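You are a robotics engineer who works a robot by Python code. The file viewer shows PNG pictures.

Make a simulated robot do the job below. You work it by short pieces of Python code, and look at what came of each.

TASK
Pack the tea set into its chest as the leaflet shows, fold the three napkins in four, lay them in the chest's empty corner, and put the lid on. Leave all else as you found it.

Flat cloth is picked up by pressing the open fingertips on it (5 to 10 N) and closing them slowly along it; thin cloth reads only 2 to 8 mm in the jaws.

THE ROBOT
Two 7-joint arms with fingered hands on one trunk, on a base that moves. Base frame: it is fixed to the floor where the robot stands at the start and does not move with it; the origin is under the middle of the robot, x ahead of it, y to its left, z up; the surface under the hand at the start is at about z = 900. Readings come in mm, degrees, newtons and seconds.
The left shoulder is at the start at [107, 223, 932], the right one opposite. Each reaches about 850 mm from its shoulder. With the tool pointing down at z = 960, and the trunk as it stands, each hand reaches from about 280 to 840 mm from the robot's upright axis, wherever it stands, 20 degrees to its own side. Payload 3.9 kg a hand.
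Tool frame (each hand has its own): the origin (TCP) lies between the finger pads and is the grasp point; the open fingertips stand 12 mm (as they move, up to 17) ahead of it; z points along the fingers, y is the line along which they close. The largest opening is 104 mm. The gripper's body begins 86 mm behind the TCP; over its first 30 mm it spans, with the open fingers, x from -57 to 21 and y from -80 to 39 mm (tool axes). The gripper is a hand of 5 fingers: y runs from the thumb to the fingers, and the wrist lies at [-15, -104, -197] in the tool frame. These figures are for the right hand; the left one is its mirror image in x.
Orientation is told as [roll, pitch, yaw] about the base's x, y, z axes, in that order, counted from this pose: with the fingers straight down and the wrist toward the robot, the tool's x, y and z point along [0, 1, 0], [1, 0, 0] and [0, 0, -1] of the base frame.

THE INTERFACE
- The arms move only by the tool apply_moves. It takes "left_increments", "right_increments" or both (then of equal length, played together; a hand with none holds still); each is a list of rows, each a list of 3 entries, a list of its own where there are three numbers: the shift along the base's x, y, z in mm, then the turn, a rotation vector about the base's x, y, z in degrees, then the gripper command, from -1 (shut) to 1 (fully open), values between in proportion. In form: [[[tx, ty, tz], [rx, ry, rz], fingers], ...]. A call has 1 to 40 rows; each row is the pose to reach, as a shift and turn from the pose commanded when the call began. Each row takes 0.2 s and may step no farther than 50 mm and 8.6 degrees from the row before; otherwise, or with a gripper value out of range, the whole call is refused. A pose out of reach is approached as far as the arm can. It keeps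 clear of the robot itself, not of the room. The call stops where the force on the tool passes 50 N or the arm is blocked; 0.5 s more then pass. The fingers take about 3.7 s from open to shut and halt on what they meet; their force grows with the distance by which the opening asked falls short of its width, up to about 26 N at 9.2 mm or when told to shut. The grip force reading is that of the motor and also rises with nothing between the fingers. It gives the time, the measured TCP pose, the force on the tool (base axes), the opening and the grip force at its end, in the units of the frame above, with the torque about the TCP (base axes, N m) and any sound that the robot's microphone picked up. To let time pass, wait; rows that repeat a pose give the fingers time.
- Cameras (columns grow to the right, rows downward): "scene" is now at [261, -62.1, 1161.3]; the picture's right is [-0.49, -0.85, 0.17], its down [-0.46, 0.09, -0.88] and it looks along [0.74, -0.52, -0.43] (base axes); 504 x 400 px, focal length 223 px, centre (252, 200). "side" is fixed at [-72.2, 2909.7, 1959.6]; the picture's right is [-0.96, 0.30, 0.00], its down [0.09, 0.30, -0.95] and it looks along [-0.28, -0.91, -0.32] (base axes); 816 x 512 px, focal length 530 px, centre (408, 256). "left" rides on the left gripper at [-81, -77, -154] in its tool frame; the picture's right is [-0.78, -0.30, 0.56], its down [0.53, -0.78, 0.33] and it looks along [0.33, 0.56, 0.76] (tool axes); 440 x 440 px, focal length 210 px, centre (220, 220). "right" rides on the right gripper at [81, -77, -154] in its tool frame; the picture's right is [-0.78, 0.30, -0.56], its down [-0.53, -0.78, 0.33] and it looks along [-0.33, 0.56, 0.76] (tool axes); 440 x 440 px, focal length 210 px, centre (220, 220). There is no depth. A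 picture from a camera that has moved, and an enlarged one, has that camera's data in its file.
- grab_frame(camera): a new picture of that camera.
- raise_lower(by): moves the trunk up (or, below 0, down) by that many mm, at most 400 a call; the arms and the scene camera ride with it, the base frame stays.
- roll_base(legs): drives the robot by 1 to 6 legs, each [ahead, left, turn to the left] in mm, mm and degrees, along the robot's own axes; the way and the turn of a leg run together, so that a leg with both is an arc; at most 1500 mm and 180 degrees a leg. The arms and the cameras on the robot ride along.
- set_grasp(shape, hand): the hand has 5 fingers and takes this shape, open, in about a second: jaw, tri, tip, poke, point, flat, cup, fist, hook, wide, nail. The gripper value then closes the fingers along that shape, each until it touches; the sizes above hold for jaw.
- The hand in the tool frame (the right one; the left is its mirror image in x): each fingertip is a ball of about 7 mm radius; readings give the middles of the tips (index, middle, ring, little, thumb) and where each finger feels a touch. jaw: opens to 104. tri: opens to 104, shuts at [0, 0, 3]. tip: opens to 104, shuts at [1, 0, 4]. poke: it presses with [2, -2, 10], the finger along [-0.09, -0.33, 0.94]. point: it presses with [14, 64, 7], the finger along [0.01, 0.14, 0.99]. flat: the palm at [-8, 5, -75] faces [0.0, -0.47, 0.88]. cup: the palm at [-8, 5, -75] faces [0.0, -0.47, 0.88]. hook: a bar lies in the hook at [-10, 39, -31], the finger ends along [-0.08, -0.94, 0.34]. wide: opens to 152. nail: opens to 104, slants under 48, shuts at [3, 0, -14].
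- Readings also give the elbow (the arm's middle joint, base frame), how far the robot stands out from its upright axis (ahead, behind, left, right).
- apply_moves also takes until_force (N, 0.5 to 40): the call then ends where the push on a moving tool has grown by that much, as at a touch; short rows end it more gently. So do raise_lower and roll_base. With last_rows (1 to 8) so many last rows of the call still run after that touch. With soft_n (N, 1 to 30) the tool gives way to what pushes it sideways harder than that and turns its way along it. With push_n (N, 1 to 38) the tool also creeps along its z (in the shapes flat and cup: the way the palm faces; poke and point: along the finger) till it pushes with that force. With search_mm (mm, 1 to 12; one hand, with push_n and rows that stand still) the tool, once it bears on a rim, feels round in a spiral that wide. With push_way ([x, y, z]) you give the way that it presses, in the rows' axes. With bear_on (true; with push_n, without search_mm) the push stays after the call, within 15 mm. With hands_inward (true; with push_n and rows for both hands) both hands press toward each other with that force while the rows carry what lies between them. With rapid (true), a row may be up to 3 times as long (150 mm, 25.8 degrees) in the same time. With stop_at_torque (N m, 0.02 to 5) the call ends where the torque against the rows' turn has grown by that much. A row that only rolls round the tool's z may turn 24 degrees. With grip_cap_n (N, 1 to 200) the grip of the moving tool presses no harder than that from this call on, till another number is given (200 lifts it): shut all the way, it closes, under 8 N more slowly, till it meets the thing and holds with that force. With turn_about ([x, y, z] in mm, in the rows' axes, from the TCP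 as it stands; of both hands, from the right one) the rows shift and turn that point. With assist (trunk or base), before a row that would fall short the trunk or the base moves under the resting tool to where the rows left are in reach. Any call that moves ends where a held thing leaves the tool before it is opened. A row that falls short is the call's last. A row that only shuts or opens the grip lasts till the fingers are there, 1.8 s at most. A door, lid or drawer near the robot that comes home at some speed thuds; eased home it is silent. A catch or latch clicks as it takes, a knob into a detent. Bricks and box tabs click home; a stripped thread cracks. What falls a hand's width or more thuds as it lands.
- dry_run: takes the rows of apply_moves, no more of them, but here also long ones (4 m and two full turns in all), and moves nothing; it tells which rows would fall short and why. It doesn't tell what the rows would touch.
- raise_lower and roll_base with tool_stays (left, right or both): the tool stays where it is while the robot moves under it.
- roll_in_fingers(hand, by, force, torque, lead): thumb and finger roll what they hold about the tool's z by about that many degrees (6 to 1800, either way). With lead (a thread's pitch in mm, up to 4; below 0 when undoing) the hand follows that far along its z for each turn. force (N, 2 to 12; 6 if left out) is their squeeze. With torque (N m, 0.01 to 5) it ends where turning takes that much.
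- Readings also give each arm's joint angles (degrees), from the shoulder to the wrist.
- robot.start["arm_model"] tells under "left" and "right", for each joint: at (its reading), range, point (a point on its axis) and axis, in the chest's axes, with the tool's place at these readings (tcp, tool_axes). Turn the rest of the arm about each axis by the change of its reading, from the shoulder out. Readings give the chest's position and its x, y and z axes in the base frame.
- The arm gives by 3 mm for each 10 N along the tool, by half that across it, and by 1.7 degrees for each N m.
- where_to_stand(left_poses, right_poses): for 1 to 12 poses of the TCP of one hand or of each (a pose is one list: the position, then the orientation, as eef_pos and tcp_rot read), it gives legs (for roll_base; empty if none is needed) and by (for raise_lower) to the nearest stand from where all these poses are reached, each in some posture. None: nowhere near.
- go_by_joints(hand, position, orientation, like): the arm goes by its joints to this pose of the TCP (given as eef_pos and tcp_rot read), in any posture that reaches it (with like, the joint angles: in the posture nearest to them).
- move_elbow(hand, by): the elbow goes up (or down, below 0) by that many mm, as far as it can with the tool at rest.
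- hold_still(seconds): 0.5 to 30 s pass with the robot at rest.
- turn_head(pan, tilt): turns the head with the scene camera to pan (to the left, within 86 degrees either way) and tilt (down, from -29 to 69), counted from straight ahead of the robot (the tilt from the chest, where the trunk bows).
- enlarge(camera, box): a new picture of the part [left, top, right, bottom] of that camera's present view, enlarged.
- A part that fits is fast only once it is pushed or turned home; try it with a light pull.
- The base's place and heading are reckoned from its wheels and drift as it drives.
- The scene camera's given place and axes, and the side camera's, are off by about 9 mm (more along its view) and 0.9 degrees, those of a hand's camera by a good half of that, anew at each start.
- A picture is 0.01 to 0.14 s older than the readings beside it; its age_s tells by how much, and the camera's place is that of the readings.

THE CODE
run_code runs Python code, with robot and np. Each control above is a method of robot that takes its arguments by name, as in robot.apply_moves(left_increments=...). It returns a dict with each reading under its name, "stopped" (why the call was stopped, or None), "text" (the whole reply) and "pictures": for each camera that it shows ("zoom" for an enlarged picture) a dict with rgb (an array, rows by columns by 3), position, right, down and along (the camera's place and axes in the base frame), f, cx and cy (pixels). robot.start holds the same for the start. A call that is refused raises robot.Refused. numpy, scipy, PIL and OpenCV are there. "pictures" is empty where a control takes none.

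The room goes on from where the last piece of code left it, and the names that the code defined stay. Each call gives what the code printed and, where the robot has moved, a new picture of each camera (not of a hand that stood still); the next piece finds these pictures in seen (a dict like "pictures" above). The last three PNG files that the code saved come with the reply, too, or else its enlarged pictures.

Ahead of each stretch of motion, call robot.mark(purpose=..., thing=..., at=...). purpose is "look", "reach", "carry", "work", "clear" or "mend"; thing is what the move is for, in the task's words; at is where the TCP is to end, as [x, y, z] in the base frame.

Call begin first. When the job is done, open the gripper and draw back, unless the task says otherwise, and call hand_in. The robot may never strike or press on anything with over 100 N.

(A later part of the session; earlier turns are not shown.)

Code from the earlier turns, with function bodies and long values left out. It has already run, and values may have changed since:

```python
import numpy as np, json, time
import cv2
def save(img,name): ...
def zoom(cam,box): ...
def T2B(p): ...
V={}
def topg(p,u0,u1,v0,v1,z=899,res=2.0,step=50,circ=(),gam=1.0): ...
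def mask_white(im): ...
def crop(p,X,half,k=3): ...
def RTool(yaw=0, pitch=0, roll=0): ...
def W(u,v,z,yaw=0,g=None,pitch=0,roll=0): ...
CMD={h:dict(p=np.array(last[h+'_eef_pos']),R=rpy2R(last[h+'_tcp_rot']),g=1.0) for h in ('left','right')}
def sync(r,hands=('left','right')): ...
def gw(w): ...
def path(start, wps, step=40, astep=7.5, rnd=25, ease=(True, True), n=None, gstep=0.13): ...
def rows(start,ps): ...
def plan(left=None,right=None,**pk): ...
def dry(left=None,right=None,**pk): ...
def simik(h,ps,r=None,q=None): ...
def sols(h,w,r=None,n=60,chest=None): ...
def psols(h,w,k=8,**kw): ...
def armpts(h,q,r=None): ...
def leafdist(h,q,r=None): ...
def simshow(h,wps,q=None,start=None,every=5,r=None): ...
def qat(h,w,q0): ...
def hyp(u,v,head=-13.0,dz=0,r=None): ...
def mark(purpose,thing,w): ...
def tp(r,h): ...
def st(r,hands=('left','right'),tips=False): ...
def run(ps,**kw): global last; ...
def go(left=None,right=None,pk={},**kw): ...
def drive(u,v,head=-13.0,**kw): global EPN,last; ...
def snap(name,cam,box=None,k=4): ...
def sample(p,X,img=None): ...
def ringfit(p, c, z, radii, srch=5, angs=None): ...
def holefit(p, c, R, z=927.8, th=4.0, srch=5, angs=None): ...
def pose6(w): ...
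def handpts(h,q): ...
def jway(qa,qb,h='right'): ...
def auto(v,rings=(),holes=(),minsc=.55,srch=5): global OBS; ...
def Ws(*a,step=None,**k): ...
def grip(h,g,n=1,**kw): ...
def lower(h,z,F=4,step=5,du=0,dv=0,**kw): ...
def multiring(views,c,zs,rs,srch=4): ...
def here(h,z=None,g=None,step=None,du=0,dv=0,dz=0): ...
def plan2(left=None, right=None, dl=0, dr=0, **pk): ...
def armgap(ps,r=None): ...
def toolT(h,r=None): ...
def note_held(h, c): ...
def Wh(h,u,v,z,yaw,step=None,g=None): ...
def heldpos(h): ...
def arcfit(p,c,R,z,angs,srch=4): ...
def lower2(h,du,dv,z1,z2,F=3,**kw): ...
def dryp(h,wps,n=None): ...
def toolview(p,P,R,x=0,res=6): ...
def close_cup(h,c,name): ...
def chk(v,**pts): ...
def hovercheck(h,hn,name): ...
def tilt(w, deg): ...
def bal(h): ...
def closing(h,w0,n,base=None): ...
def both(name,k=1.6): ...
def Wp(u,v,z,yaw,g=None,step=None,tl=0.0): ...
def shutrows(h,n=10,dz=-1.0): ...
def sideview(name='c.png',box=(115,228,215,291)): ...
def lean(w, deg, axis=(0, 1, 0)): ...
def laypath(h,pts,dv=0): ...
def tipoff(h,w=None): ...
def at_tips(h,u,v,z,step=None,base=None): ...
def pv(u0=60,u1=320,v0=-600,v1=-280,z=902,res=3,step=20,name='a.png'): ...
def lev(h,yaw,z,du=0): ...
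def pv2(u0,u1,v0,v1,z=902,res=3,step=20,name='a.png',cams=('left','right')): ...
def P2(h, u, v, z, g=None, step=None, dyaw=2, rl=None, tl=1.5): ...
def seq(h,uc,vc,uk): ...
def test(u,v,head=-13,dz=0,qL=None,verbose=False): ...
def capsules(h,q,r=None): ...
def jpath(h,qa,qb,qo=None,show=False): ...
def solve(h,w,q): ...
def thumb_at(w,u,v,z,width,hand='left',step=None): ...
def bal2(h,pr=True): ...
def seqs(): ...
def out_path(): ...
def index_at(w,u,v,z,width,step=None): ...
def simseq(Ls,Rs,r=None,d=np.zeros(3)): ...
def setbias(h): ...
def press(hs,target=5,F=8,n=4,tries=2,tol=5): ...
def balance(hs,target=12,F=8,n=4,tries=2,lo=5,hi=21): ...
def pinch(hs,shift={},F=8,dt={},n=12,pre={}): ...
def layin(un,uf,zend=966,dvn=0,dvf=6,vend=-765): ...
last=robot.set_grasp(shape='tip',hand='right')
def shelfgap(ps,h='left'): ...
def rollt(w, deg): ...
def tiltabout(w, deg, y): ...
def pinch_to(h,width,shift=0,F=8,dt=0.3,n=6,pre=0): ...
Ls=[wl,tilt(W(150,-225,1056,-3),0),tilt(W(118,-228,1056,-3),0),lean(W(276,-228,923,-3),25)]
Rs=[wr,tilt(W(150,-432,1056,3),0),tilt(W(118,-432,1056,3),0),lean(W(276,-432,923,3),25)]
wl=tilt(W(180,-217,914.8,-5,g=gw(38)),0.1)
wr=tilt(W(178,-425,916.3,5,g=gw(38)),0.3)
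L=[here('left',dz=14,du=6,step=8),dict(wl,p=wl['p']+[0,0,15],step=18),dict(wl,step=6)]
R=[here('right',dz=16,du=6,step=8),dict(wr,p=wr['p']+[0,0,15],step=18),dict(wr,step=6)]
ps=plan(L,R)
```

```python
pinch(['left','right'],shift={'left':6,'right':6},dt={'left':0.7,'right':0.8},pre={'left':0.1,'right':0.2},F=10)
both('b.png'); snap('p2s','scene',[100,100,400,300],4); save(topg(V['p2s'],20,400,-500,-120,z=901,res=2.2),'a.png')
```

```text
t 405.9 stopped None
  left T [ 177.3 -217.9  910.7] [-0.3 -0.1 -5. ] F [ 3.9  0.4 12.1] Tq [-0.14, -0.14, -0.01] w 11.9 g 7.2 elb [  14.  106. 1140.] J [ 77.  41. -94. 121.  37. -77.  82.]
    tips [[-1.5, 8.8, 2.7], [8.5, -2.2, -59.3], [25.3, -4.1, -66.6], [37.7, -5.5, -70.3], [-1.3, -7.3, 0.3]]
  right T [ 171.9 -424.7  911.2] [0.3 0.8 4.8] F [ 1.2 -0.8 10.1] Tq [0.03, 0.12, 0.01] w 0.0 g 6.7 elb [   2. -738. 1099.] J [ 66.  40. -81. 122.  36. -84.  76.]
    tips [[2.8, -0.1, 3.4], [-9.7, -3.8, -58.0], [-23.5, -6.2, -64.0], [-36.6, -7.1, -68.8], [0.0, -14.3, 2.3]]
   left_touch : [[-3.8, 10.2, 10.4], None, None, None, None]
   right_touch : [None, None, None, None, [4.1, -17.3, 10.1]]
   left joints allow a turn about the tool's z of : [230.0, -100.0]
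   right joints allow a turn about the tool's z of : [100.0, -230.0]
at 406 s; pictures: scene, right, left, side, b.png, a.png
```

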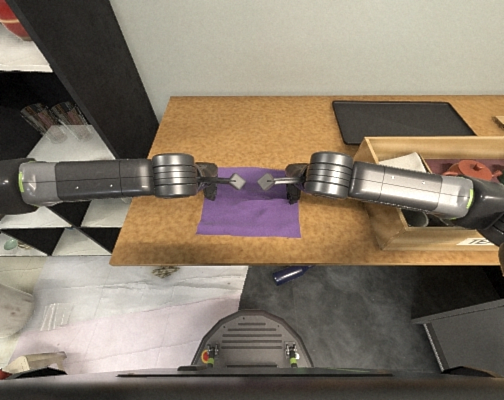

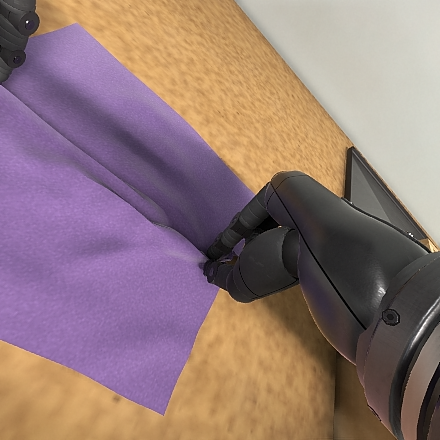

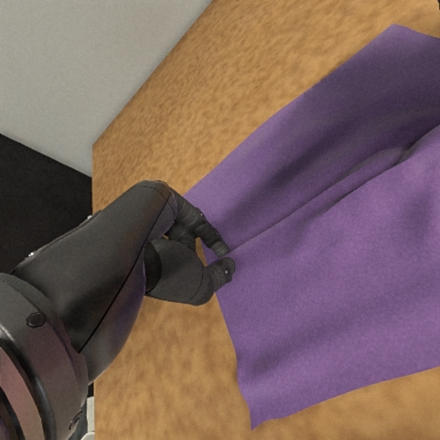

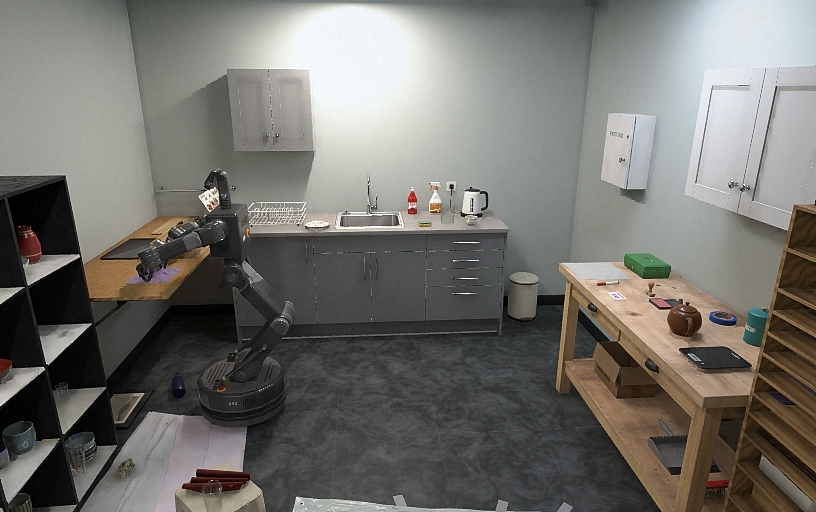

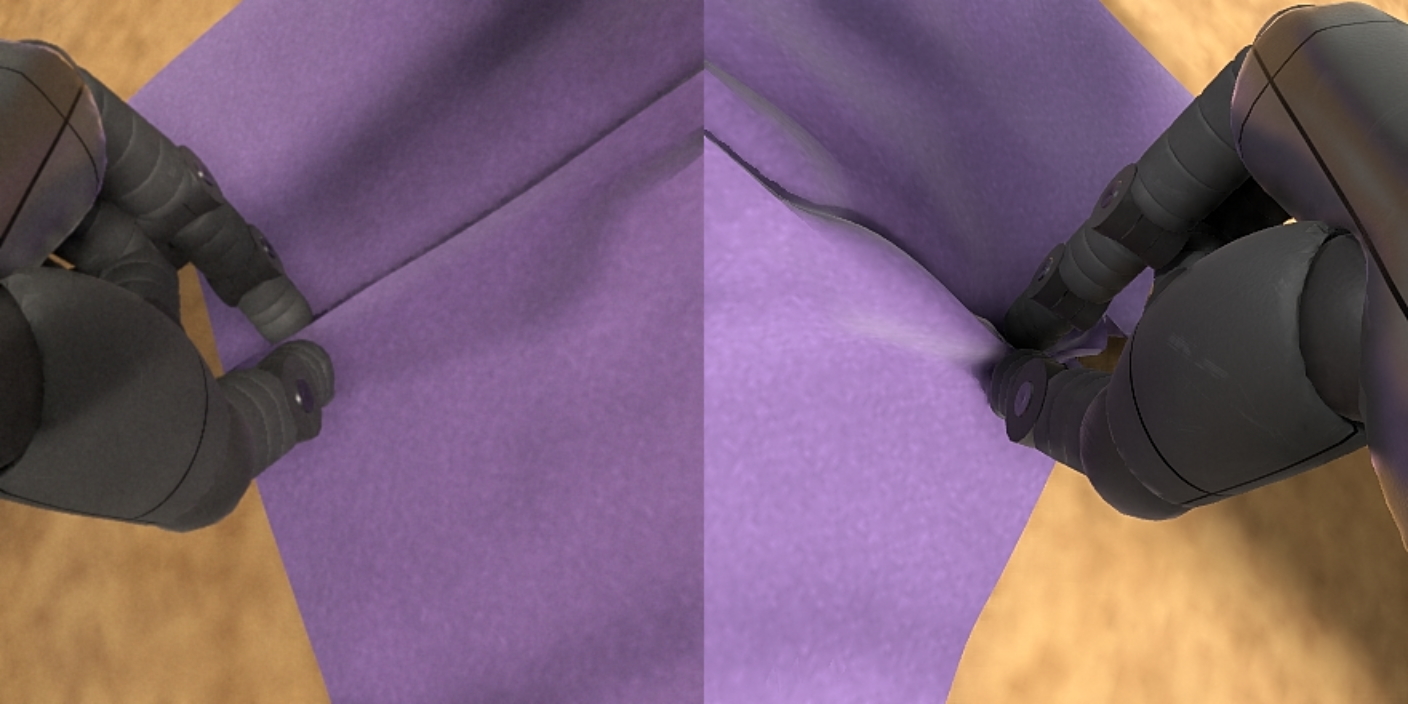

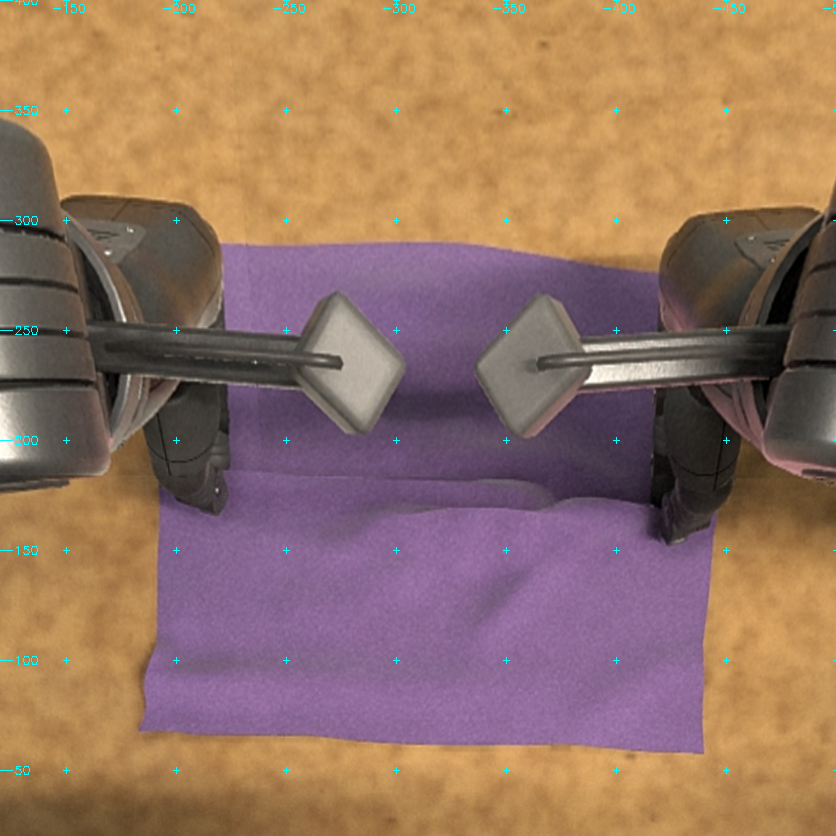

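```python
L=[here('left',dz=18,step=8),dict(W(160,-221,1000,-5),step=20),dict(W(122,-225,1062,-5),step=20)]
R=[here('right',dz=16,step=8),dict(W(162,-428,998,5),step=20),dict(W(127,-433,1060,5),step=20)]
ps=plan(L,R); armgap(ps)
mark('work','purple napkin',L[-1]); run(ps,grip_cap_n=14); st(last,tips=True)
z=zoom('scene',[160,100,340,250]); z2=zoom('side',(112,230,192,300)); save(np.hstack([cv2.resize(z['rgb'],(864,720)),cv2.resize(z2['rgb'],(823,720))]),'a.png')
```

```text
arm gap 15 {'left': 'err 0.2 leaf 968', 'right': 'err 0.2 leaf 531'}
!! ended off the aim None {'left': array([-3.7,  1. , -6.6]), 'right': array([-2., -1., -6.])}
t 408.7 stopped None
  left T [ 118.3 -224.  1055.4] [ 0.4  1.1 -4.9] F [-0.2  0.3 -0.2] Tq [-0.07, 0.0, -0.03] w 8.4 g 14.0 elb [  23.  104. 1214.] J [ 92.  41. -80. 134.  62. -95.  85.]
    tips [[-1.0, 8.1, 3.5], [8.5, -2.2, -59.3], [25.3, -4.1, -66.6], [37.7, -5.5, -70.3], [-1.3, -7.3, 0.3]]
  right T [ 125. -434. 1054.] [-0.4  0.6  4.8] F [-0.2  0.3 -0.5] Tq [-0.01, -0.04, -0.02] w 0.0 g 14.0 elb [  20. -741. 1168.] J [  81.   41.  -69.  134.   58. -102.   78.]
    tips [[2.8, -0.1, 3.4], [-8.4, -2.2, -58.3], [-24.8, -3.3, -64.4], [-36.9, -4.7, -69.7], [0.2, -12.9, 2.0]]
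   left joints allow a turn about the tool's z of : [240.0, -130.0]
   right joints allow a turn about the tool's z of : [130.0, -240.0]
at 409 s; pictures: scene, right, left, side, a.png
```

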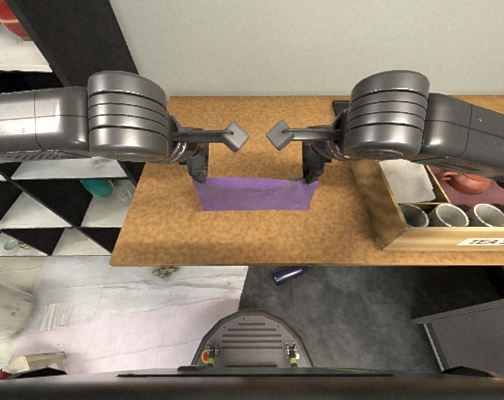

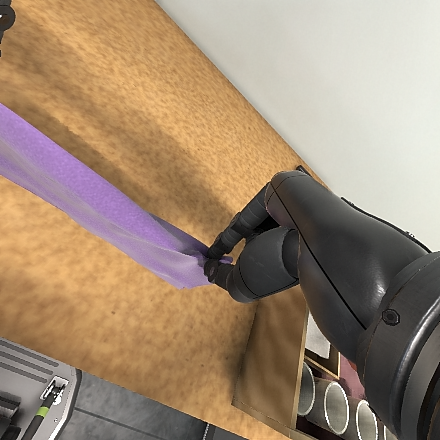

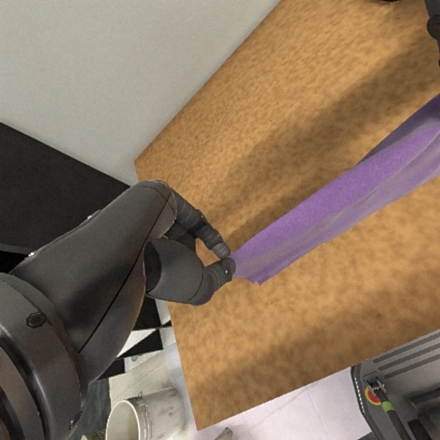

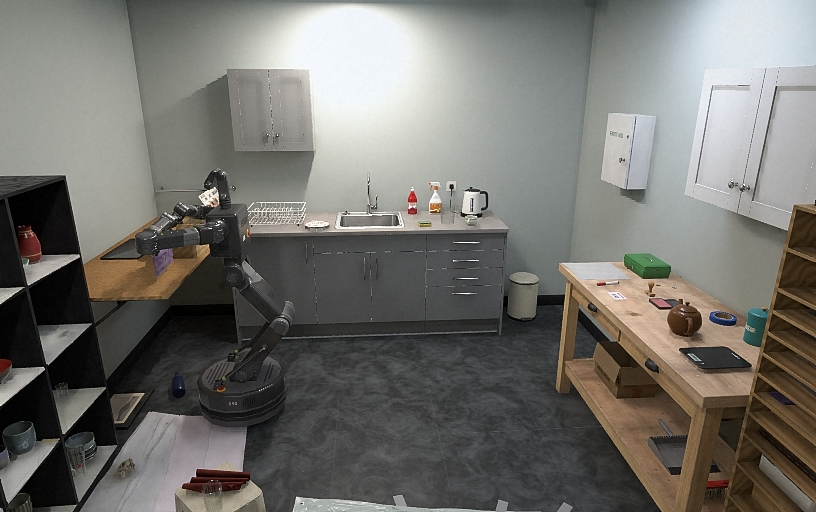

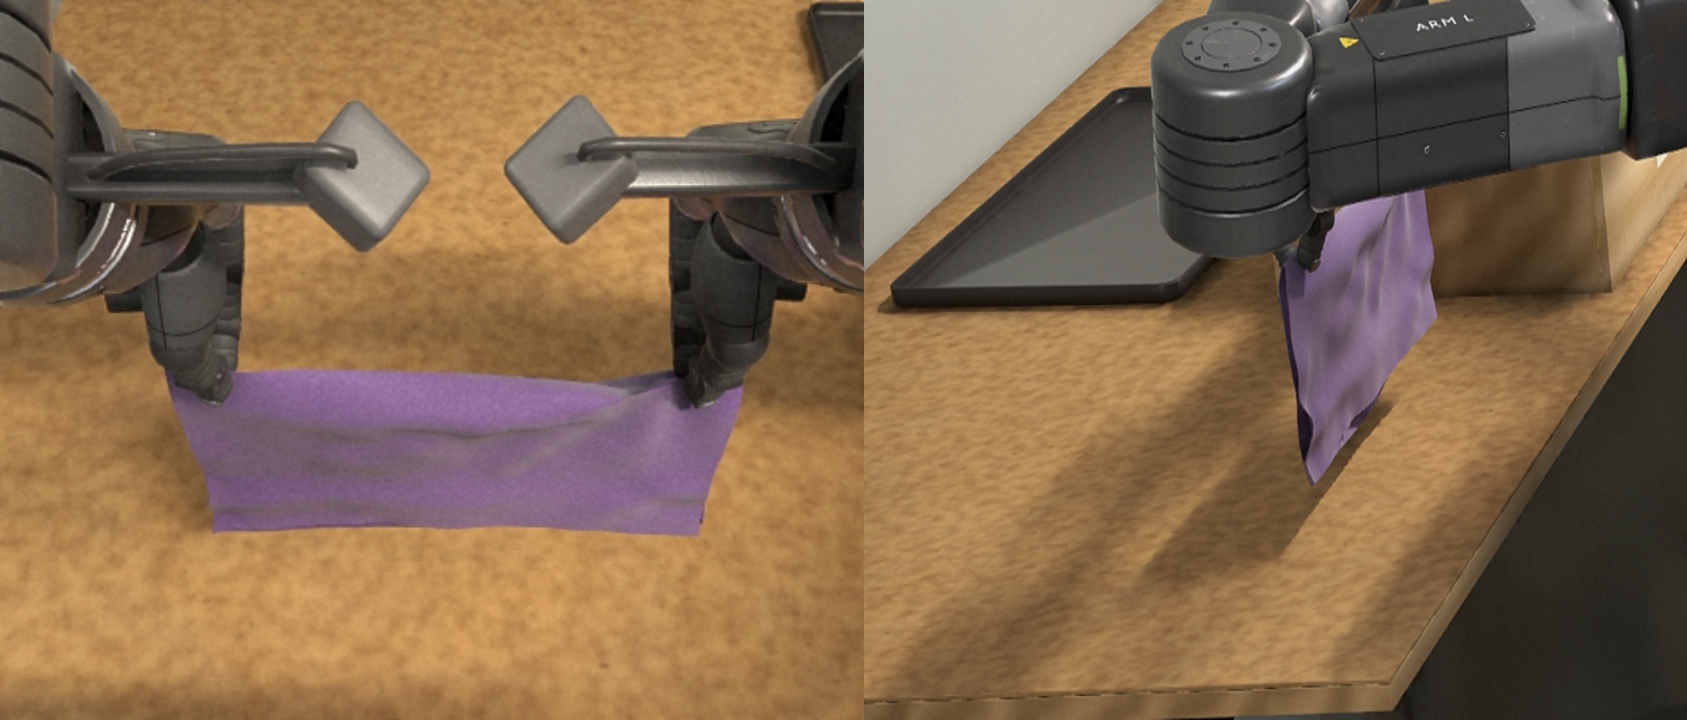

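```python
pts=[(14,1034,3,18),(58,992,10,18),(112,952,18,18),(158,923,25,14)]
L=laypath('left',pts); R=laypath('right',pts,dv=1)
ps=plan(L,R); armgap(ps)
mark('work','purple napkin',L[-1]); run(ps,grip_cap_n=14); st(last,tips=True)
snap('p2s','scene',[130,100,400,300],4); save(topg(V['p2s'],80,360,-490,-170,z=902,res=3,step=20),'a.png')
z2=zoom('side',(105,255,175,305)); save(z2['rgb'],'c.png')
```

```text
arm gap 14 {'left': 'err 0.5 leaf 960', 'right': 'err 0.5 leaf 532'}
t 412.2 stopped None
  left T [ 276.2 -224.   922.9] [-2.2 25.9 -5.7] F [-0.3  0.  -0.1] Tq [-0.03, -0.03, 0.01] w 8.4 g 13.2 elb [  64.   24. 1155.] J [ 81.  25. -85.  75.  75. -79.  46.]
    tips [[-1.0, 8.1, 3.5], [8.5, -2.2, -59.3], [25.3, -4.1, -66.6], [37.7, -5.5, -70.3], [-1.3, -7.3, 0.3]]
  right T [ 283.2 -432.9  923.2] [ 2.2 25.1  5.8] F [-0.8 -0.2  0.4] Tq [-0.01, -0.09, 0.0] w 0.0 g 13.8 elb [  58. -660. 1124.] J [ 75.  24. -73.  75.  66. -85.  42.]
    tips [[2.8, -0.1, 3.4], [-8.4, -2.2, -58.3], [-24.8, -3.3, -64.4], [-36.9, -4.7, -69.7], [0.2, -12.9, 2.0]]
   left joints allow a turn about the tool's z of : [80.0, -80.0]
   right joints allow a turn about the tool's z of : [90.0, -80.0]
at 412 s; pictures: scene, right, left, side, a.png, c.png
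```

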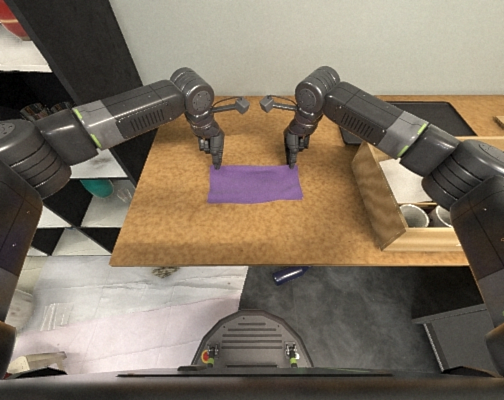

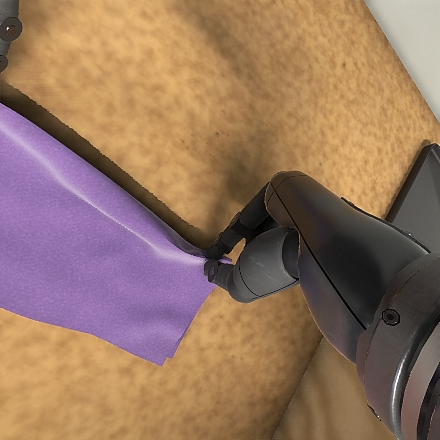

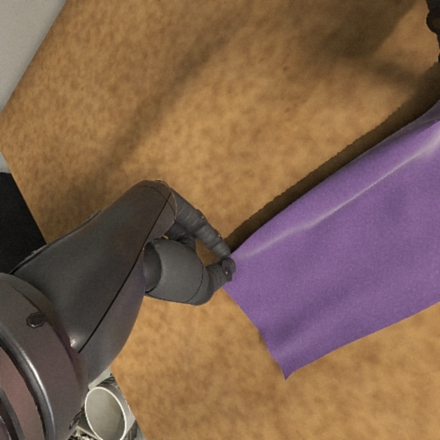

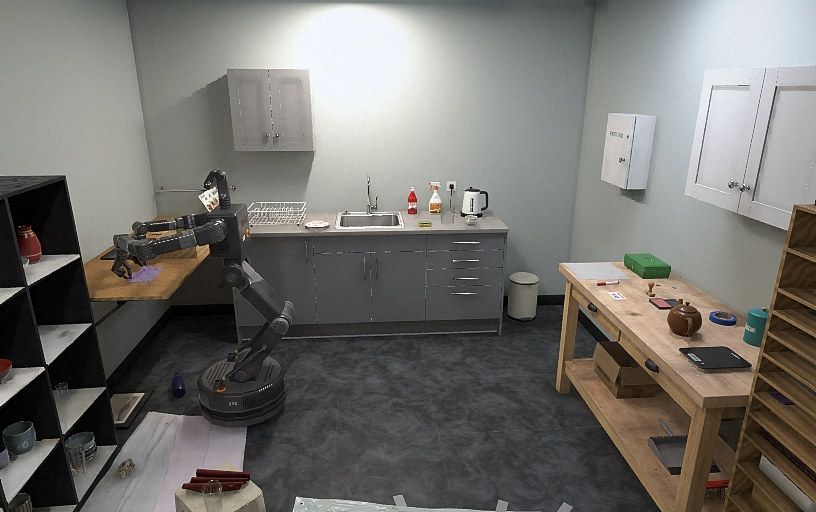

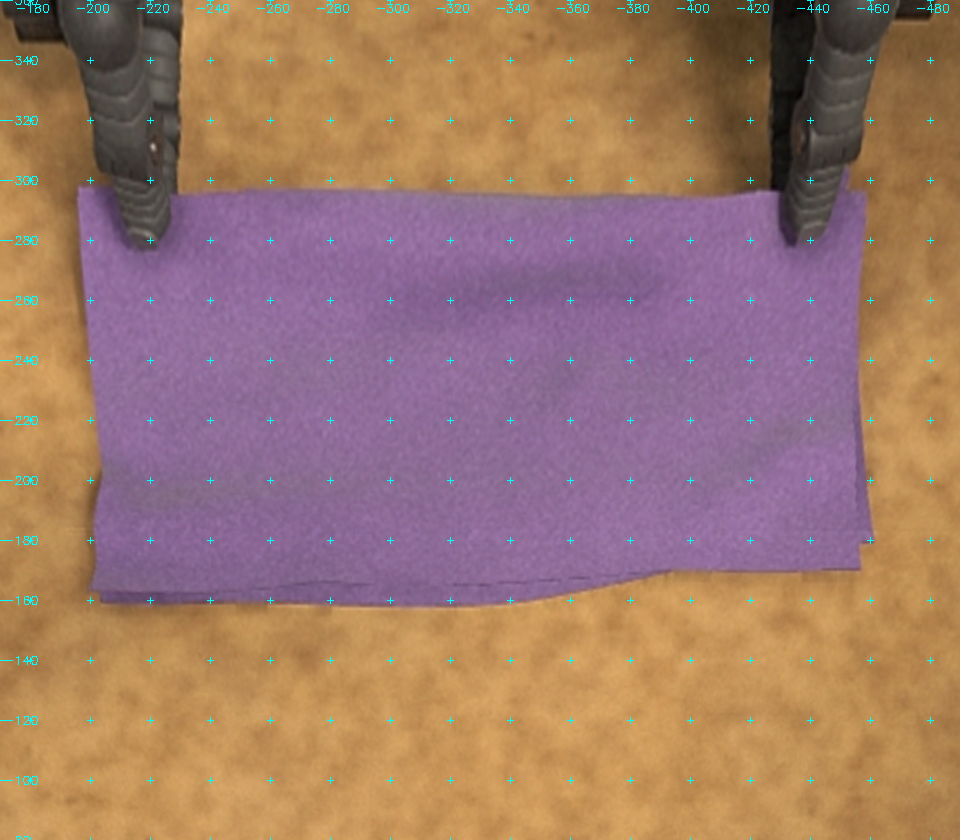

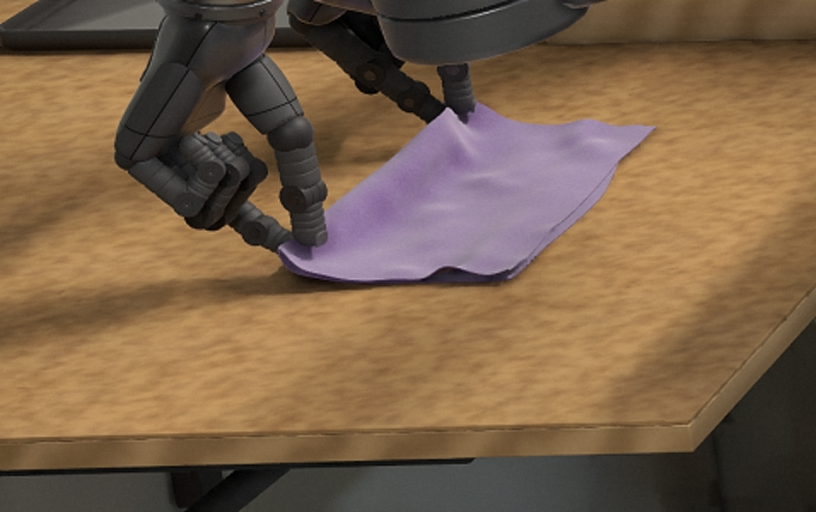

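```python
def rel(h,u0,v0,yaw,zs):
    return [dict(lean(W(u0+8,v0,919,yaw),13),g=gw(15),step=6),dict(lean(W(u0+21,v0,zs,yaw),-3),g=gw(24),step=7),dict(lean(W(u0+40,v0,zs,yaw),-4),g=gw(24),step=9),dict(lean(W(u0+48,v0,zs+30,yaw),-2),g=gw(30),step=14)]
L=rel('left',276,-224,-5,917.5); R=rel('right',279,-433,5,916.0)
L[-1]['p']=T2B([322,-205,965]); R[-1]['p']=T2B([322,-452,965])
ps=plan(L,R); print(len(ps['left'])); armgap(ps)
mark('clear','purple napkin',L[-1]); run(ps); st(last)
snap('p2s','scene',[130,100,400,300],4); save(topg(V['p2s'],80,360,-490,-170,z=902,res=3,step=20),'a.png')
z2=zoom('side',(105,255,175,305)); save(z2['rgb'],'c.png')
```

```text
12
arm gap 15 {'left': 'err 0.5 leaf 964', 'right': 'err 0.5 leaf 555'}
t 415.0 stopped None
  left T [ 322.8 -204.3  965.8] [ 0.1 -1.9 -5.2] F [-0.3  0.3  0. ] Tq [-0.06, -0.02, -0.02] w 30.5 g 0.1 elb [  42.   73. 1166.] J [ 83.  34. -87.  93.  50. -67.  61.]
  right T [ 322.1 -451.9  965.4] [-0.1 -2.3  5.4] F [-0.1  0.3 -0.5] Tq [-0.04, -0.04, -0.04] w 29.6 g 0.1 elb [  33. -713. 1131.] J [ 75.  35. -75.  94.  46. -72.  55.]
   left joints allow a turn about the tool's z of : [120.0, -120.0]
   right joints allow a turn about the tool's z of : [130.0, -120.0]
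at 415 s; pictures: scene, right, left, side, a.png, c.png
```

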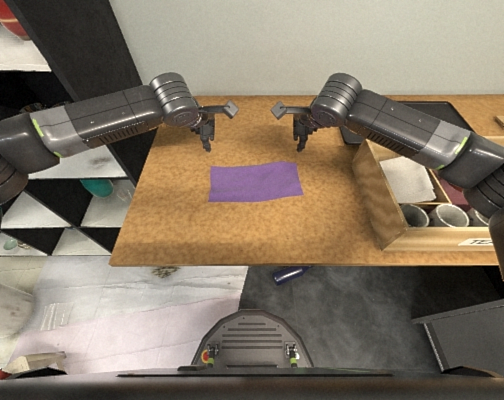

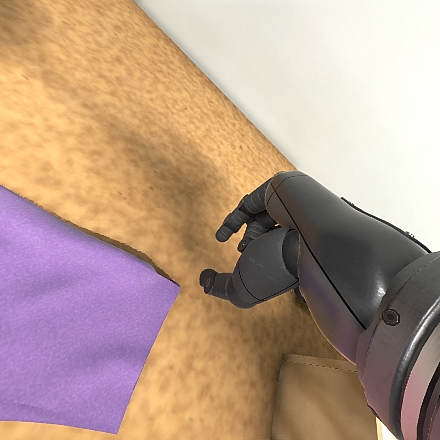

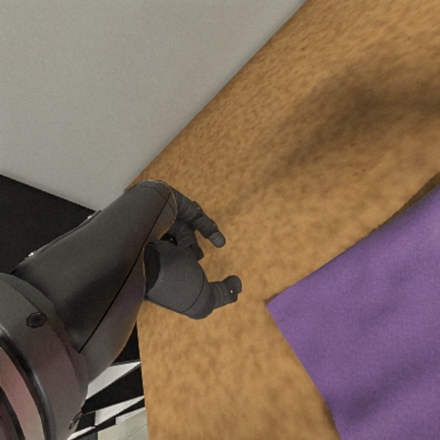

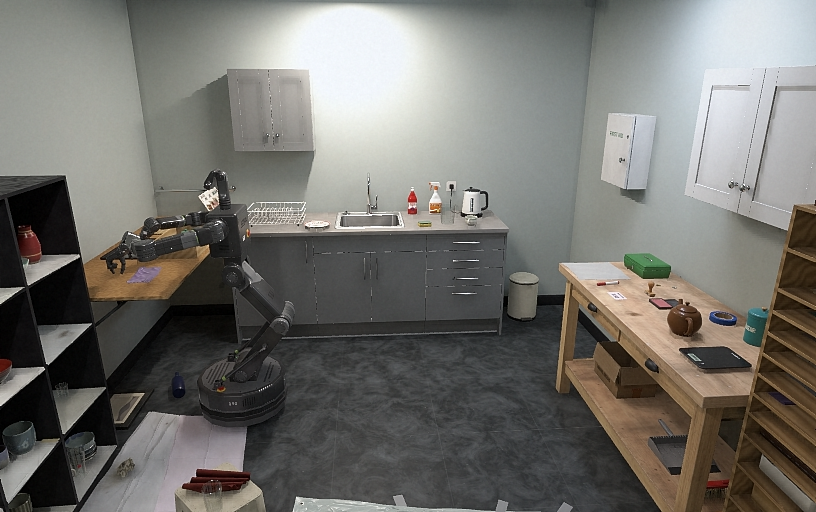

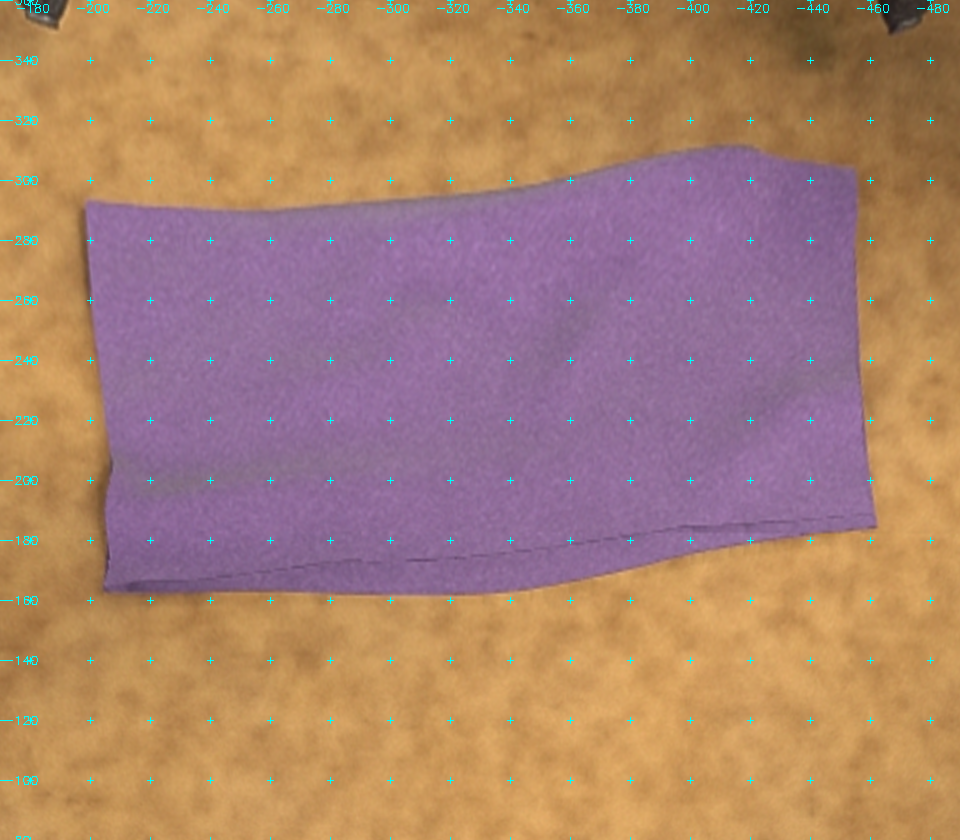

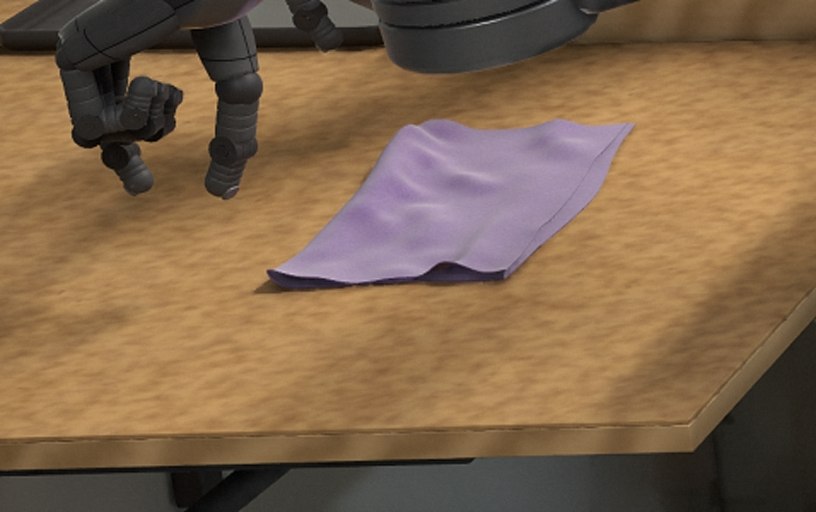

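```python
wl=P2('left',170.5,-333.5,914.8,g=gw(37),step=6,dyaw=6,rl=-4,tl=0.1)
wr=P2('right',276,-327.5,917.5,g=gw(37),step=6,dyaw=4,rl=1,tl=0.2)
L=[dict(W(235,-235,975,-45),step=30),dict(wl,p=T2B([171,-315,945]),step=22),dict(wl,p=wl['p']+[0,0,11],step=12),wl]
R=[dict(W(315,-430,975,50),step=30),dict(wr,p=T2B([280,-350,948]),step=22),dict(wr,p=wr['p']+[0,0,12],step=12),wr]
ps=plan(L,R); print(len(ps['left'])); armgap(ps)
for h in ps: print(h,[np.round(x[0]).astype(int).tolist() for x in simik(h,ps[h])[::4]],np.round(simik(h,ps[h])[-1][0]))
```

```text
18
arm gap 49 {'left': 'err 0.3 leaf 932', 'right': 'err 0.4 leaf 547'}
left [[83, 35, -87, 95, 50, -67, 59], [84, 41, -87, 103, 63, -57, 35], [83, 40, -88, 106, 77, -52, 8], [81, 33, -89, 104, 86, -50, -16], [79, 30, -91, 102, 84, -48, -16]] [ 78.  30. -91. 101.  83. -48. -16.]
right [[75, 36, -75, 94, 48, -70, 51], [76, 37, -75, 88, 70, -59, 13], [76, 31, -72, 77, 91, -63, -26], [75, 20, -71, 65, 101, -73, -54], [73, 17, -73, 63, 100, -71, -56]] [ 73.  17. -73.  63. 100. -71. -56.]
at 415 s; pictures: none, as the robot has not moved
```

```python
mark('reach','purple napkin',wl); run(ps); st(last,tips=True)
for h in ('left','right'): setbias(h)
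pv2(140,320,-400,-260,z=901.5,res=4,step=20,name='a.png',cams=('left','right','scene'))
both('b.png')
```

```text
t 419.3 stopped None
  left T [ 170.6 -333.3  914.8] [  3.7  -0.2 -84. ] F [-0.3  0.2  0.1] Tq [-0.05, -0.02, 0.02] w 37.2 g 0.0 elb [  47.   54. 1141.] J [ 78.  31. -91. 101.  85. -48. -17.]
    tips [[0.0, 25.4, 4.2], [8.0, -4.4, -47.9], [24.4, -7.2, -55.5], [35.8, -7.5, -62.0], [0.3, -25.7, 3.1]]
  right T [ 276.  -327.3  918. ] [ 1.  -0.1 94.3] F [-0.7  0.2 -0.2] Tq [-0.04, -0.08, -0.03] w 35.9 g 0.0 elb [  68. -614. 1111.] J [ 73.  16. -72.  61.  99. -71. -57.]
    tips [[-0.4, 25.0, 3.5], [-8.7, -2.8, -46.7], [-24.6, -6.6, -55.0], [-35.5, -6.8, -62.3], [-0.2, -25.2, 3.1]]
   left joints allow a turn about the tool's z of : [90.0, -170.0]
   right joints allow a turn about the tool's z of : [100.0, -40.0]
at 419 s; pictures: scene, right, left, side, a.png, b.png
```

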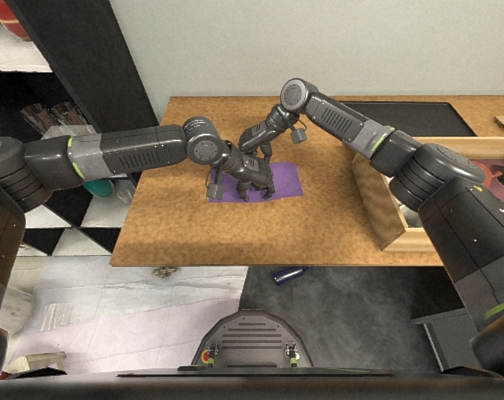

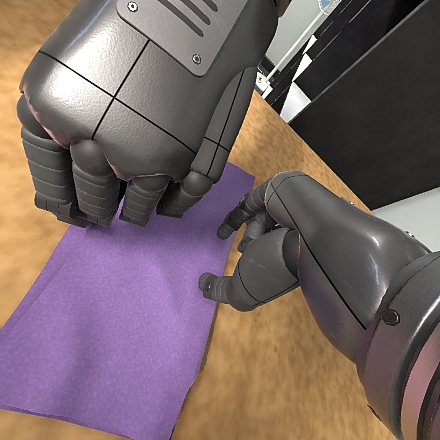

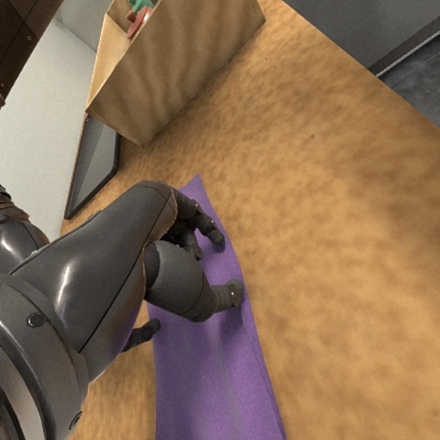

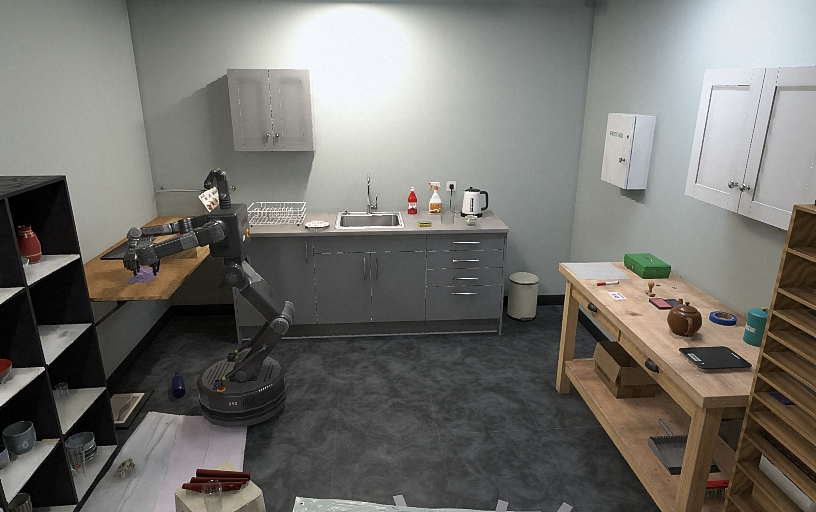

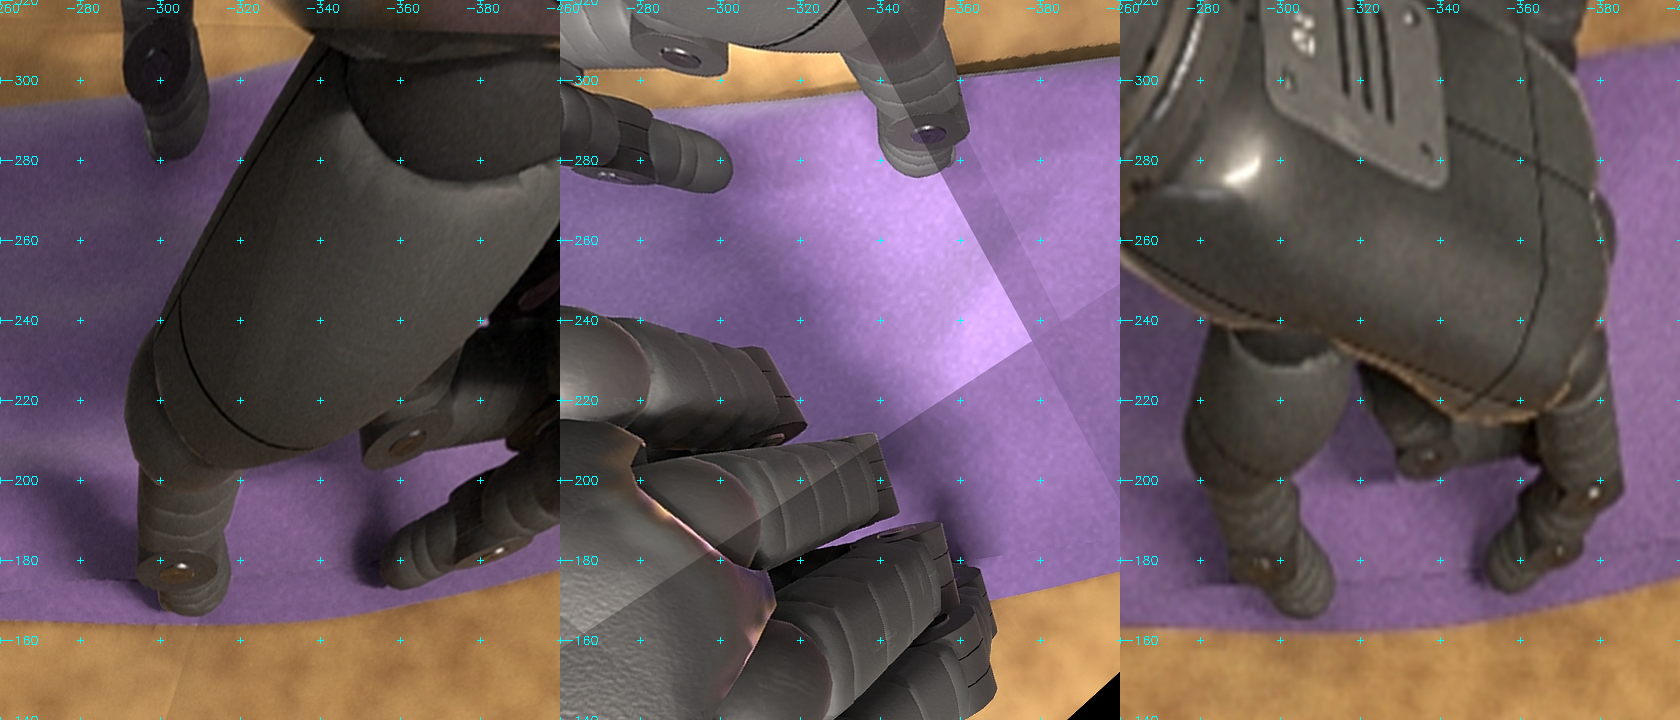

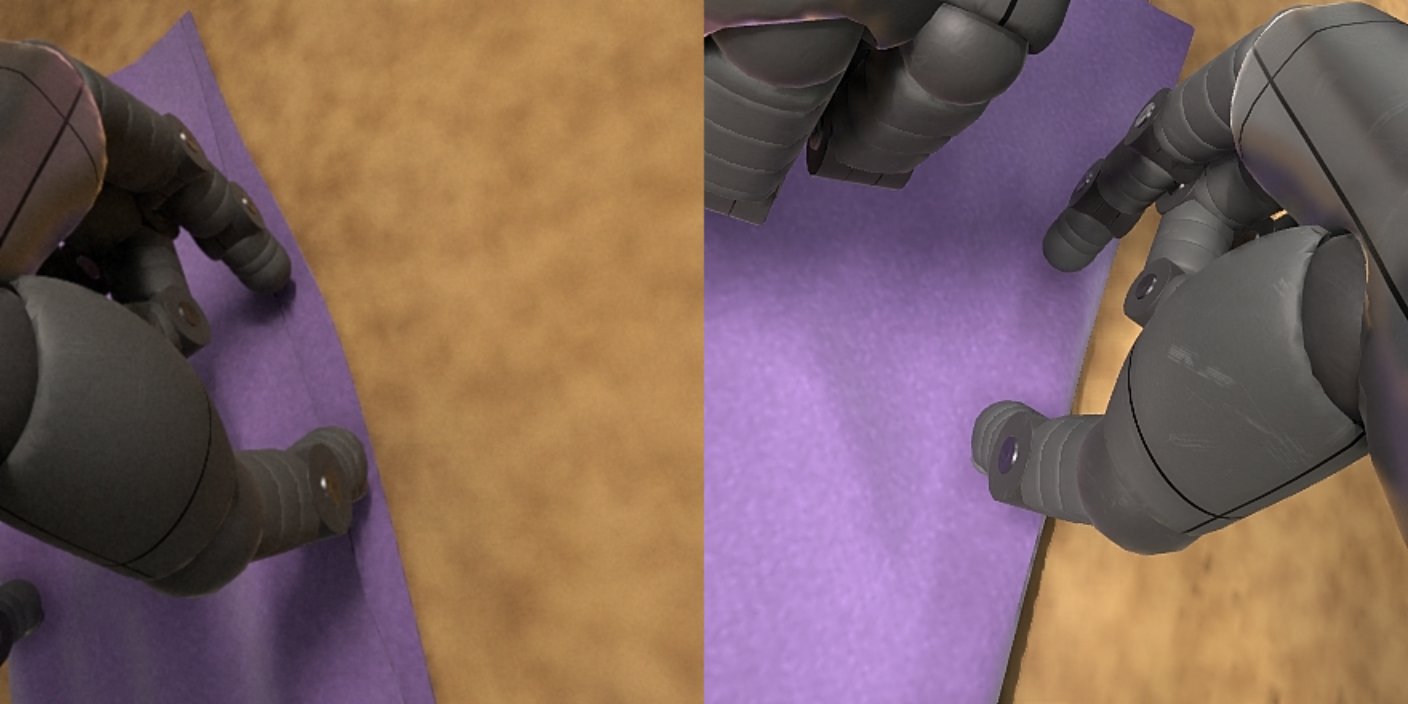

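```python
mark('work','purple napkin',CMD['left'])
run({'left':[dict(CMD['left'])]*4,'right':[here('right',dz=-1.5,g=CMD['right']['g'])]*4},push_n=9); st(last,tips=True)
for h in ('left','right'): bal2(h)
both('b.png')
```

```text
t 420.7 stopped None
  left T [ 171.1 -334.4  912.6] [  3.9   0.  -84. ] F [-1.3  1.7 11.4] Tq [0.21, 0.0, 0.04] w 35.8 g 0.1 elb [  49.   51. 1140.] J [ 78.  30. -91. 100.  85. -48. -18.]
    tips [[-0.4, 26.2, 4.1], [8.0, -4.4, -47.9], [24.4, -7.2, -55.5], [35.8, -7.5, -62.0], [1.1, -27.3, 3.6]]
  right T [ 275.9 -326.8  912.2] [ 0.7  0.  94.3] F [-0.  -0.8 10.1] Tq [-0.22, 0.0, 0.02] w 37.5 g 0.0 elb [  68. -613. 1107.] J [ 72.  16. -72.  60.  99. -71. -57.]
    tips [[-0.4, 25.0, 3.5], [-8.7, -2.8, -46.7], [-24.6, -6.6, -55.0], [-35.5, -6.8, -62.3], [-1.4, -26.4, 3.1]]
   left_mean force : [-0.34, 1.69, 9.01]
   left_touch : [None, None, None, None, [-3.6, -31.7, 12.3]]
   right_mean force : [-0.19, -0.56, 7.59]
   left joints allow a turn about the tool's z of : [90.0, -170.0]
   right joints allow a turn about the tool's z of : [100.0, -40.0]
left push 11.3 cop y -21 x -4 Fy -1.6
right push 10.3 cop y -17 x 5 Fy -1.0
at 421 s; pictures: scene, right, side, b.png
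```

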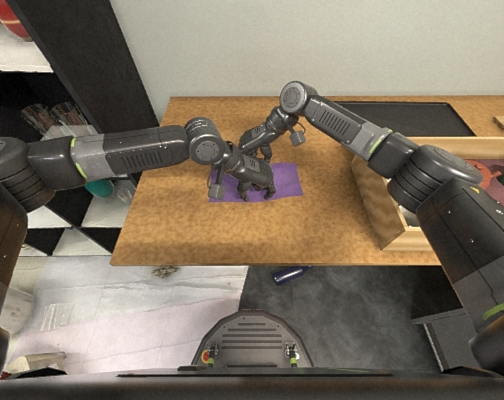

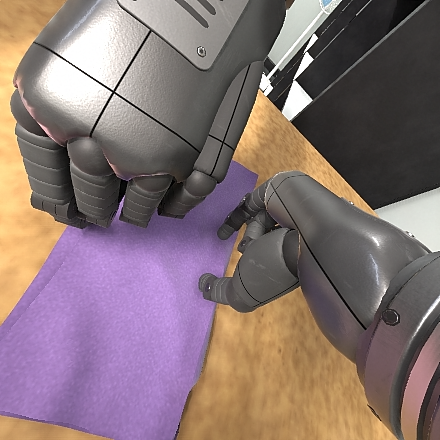

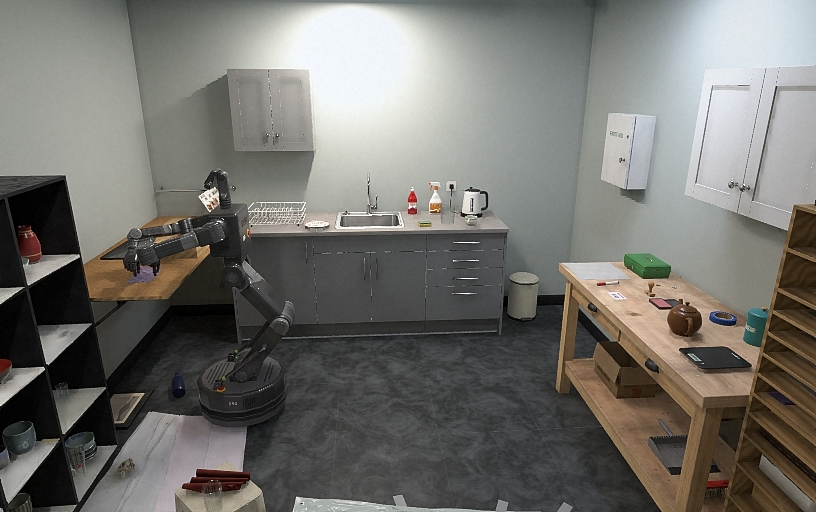

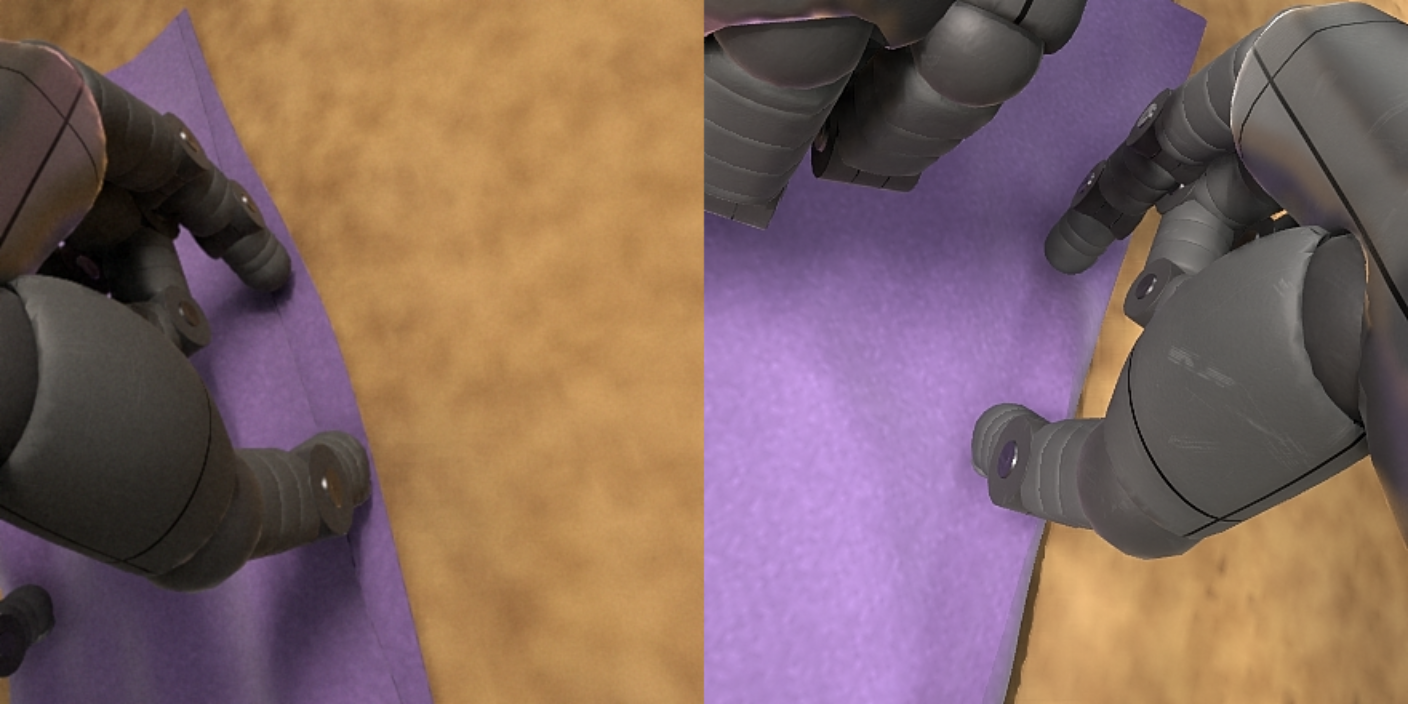

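```python
pinch(['left','right'],shift={'left':5,'right':5},dt={'left':0.7,'right':0.7},pre={'left':0.55,'right':0.5},F=10)
both('b.png'); pv2(130,330,-480,-180,z=902,res=2.6,step=20,name='a.png',cams=('left','right'))
```

```text
t 424.0 stopped None
  left T [ 170.5 -329.2  911.2] [  3.8   0.9 -84.1] F [-0.3 -0.6  9.4] Tq [0.1, 0.01, 0.03] w 2.0 g 6.9 elb [  47.   53. 1141.] J [ 78.  30. -91. 100.  85. -49. -18.]
    tips [[-3.1, -1.4, 2.3], [8.0, -4.6, -52.2], [25.3, -7.1, -60.8], [35.7, -8.1, -66.5], [1.0, -17.2, 1.8]]
  right T [ 276.4 -330.5  910.6] [ 0.8  1.  94.2] F [-0.1  0.5  9.8] Tq [0.0, 0.03, -0.02] w 13.7 g 7.0 elb [  68. -613. 1108.] J [ 72.  16. -72.  60.  98. -71. -57.]
    tips [[2.0, 5.8, 1.8], [-7.6, -2.2, -58.1], [-25.3, -3.6, -65.7], [-36.8, -5.9, -70.6], [0.1, -10.0, 1.5]]
   left_touch : [None, None, None, None, [-2.9, -20.6, 11.0]]
   left joints allow a turn about the tool's z of : [90.0, -170.0]
   right joints allow a turn about the tool's z of : [100.0, -40.0]
at 424 s; pictures: scene, right, left, side, b.png, a.png
```

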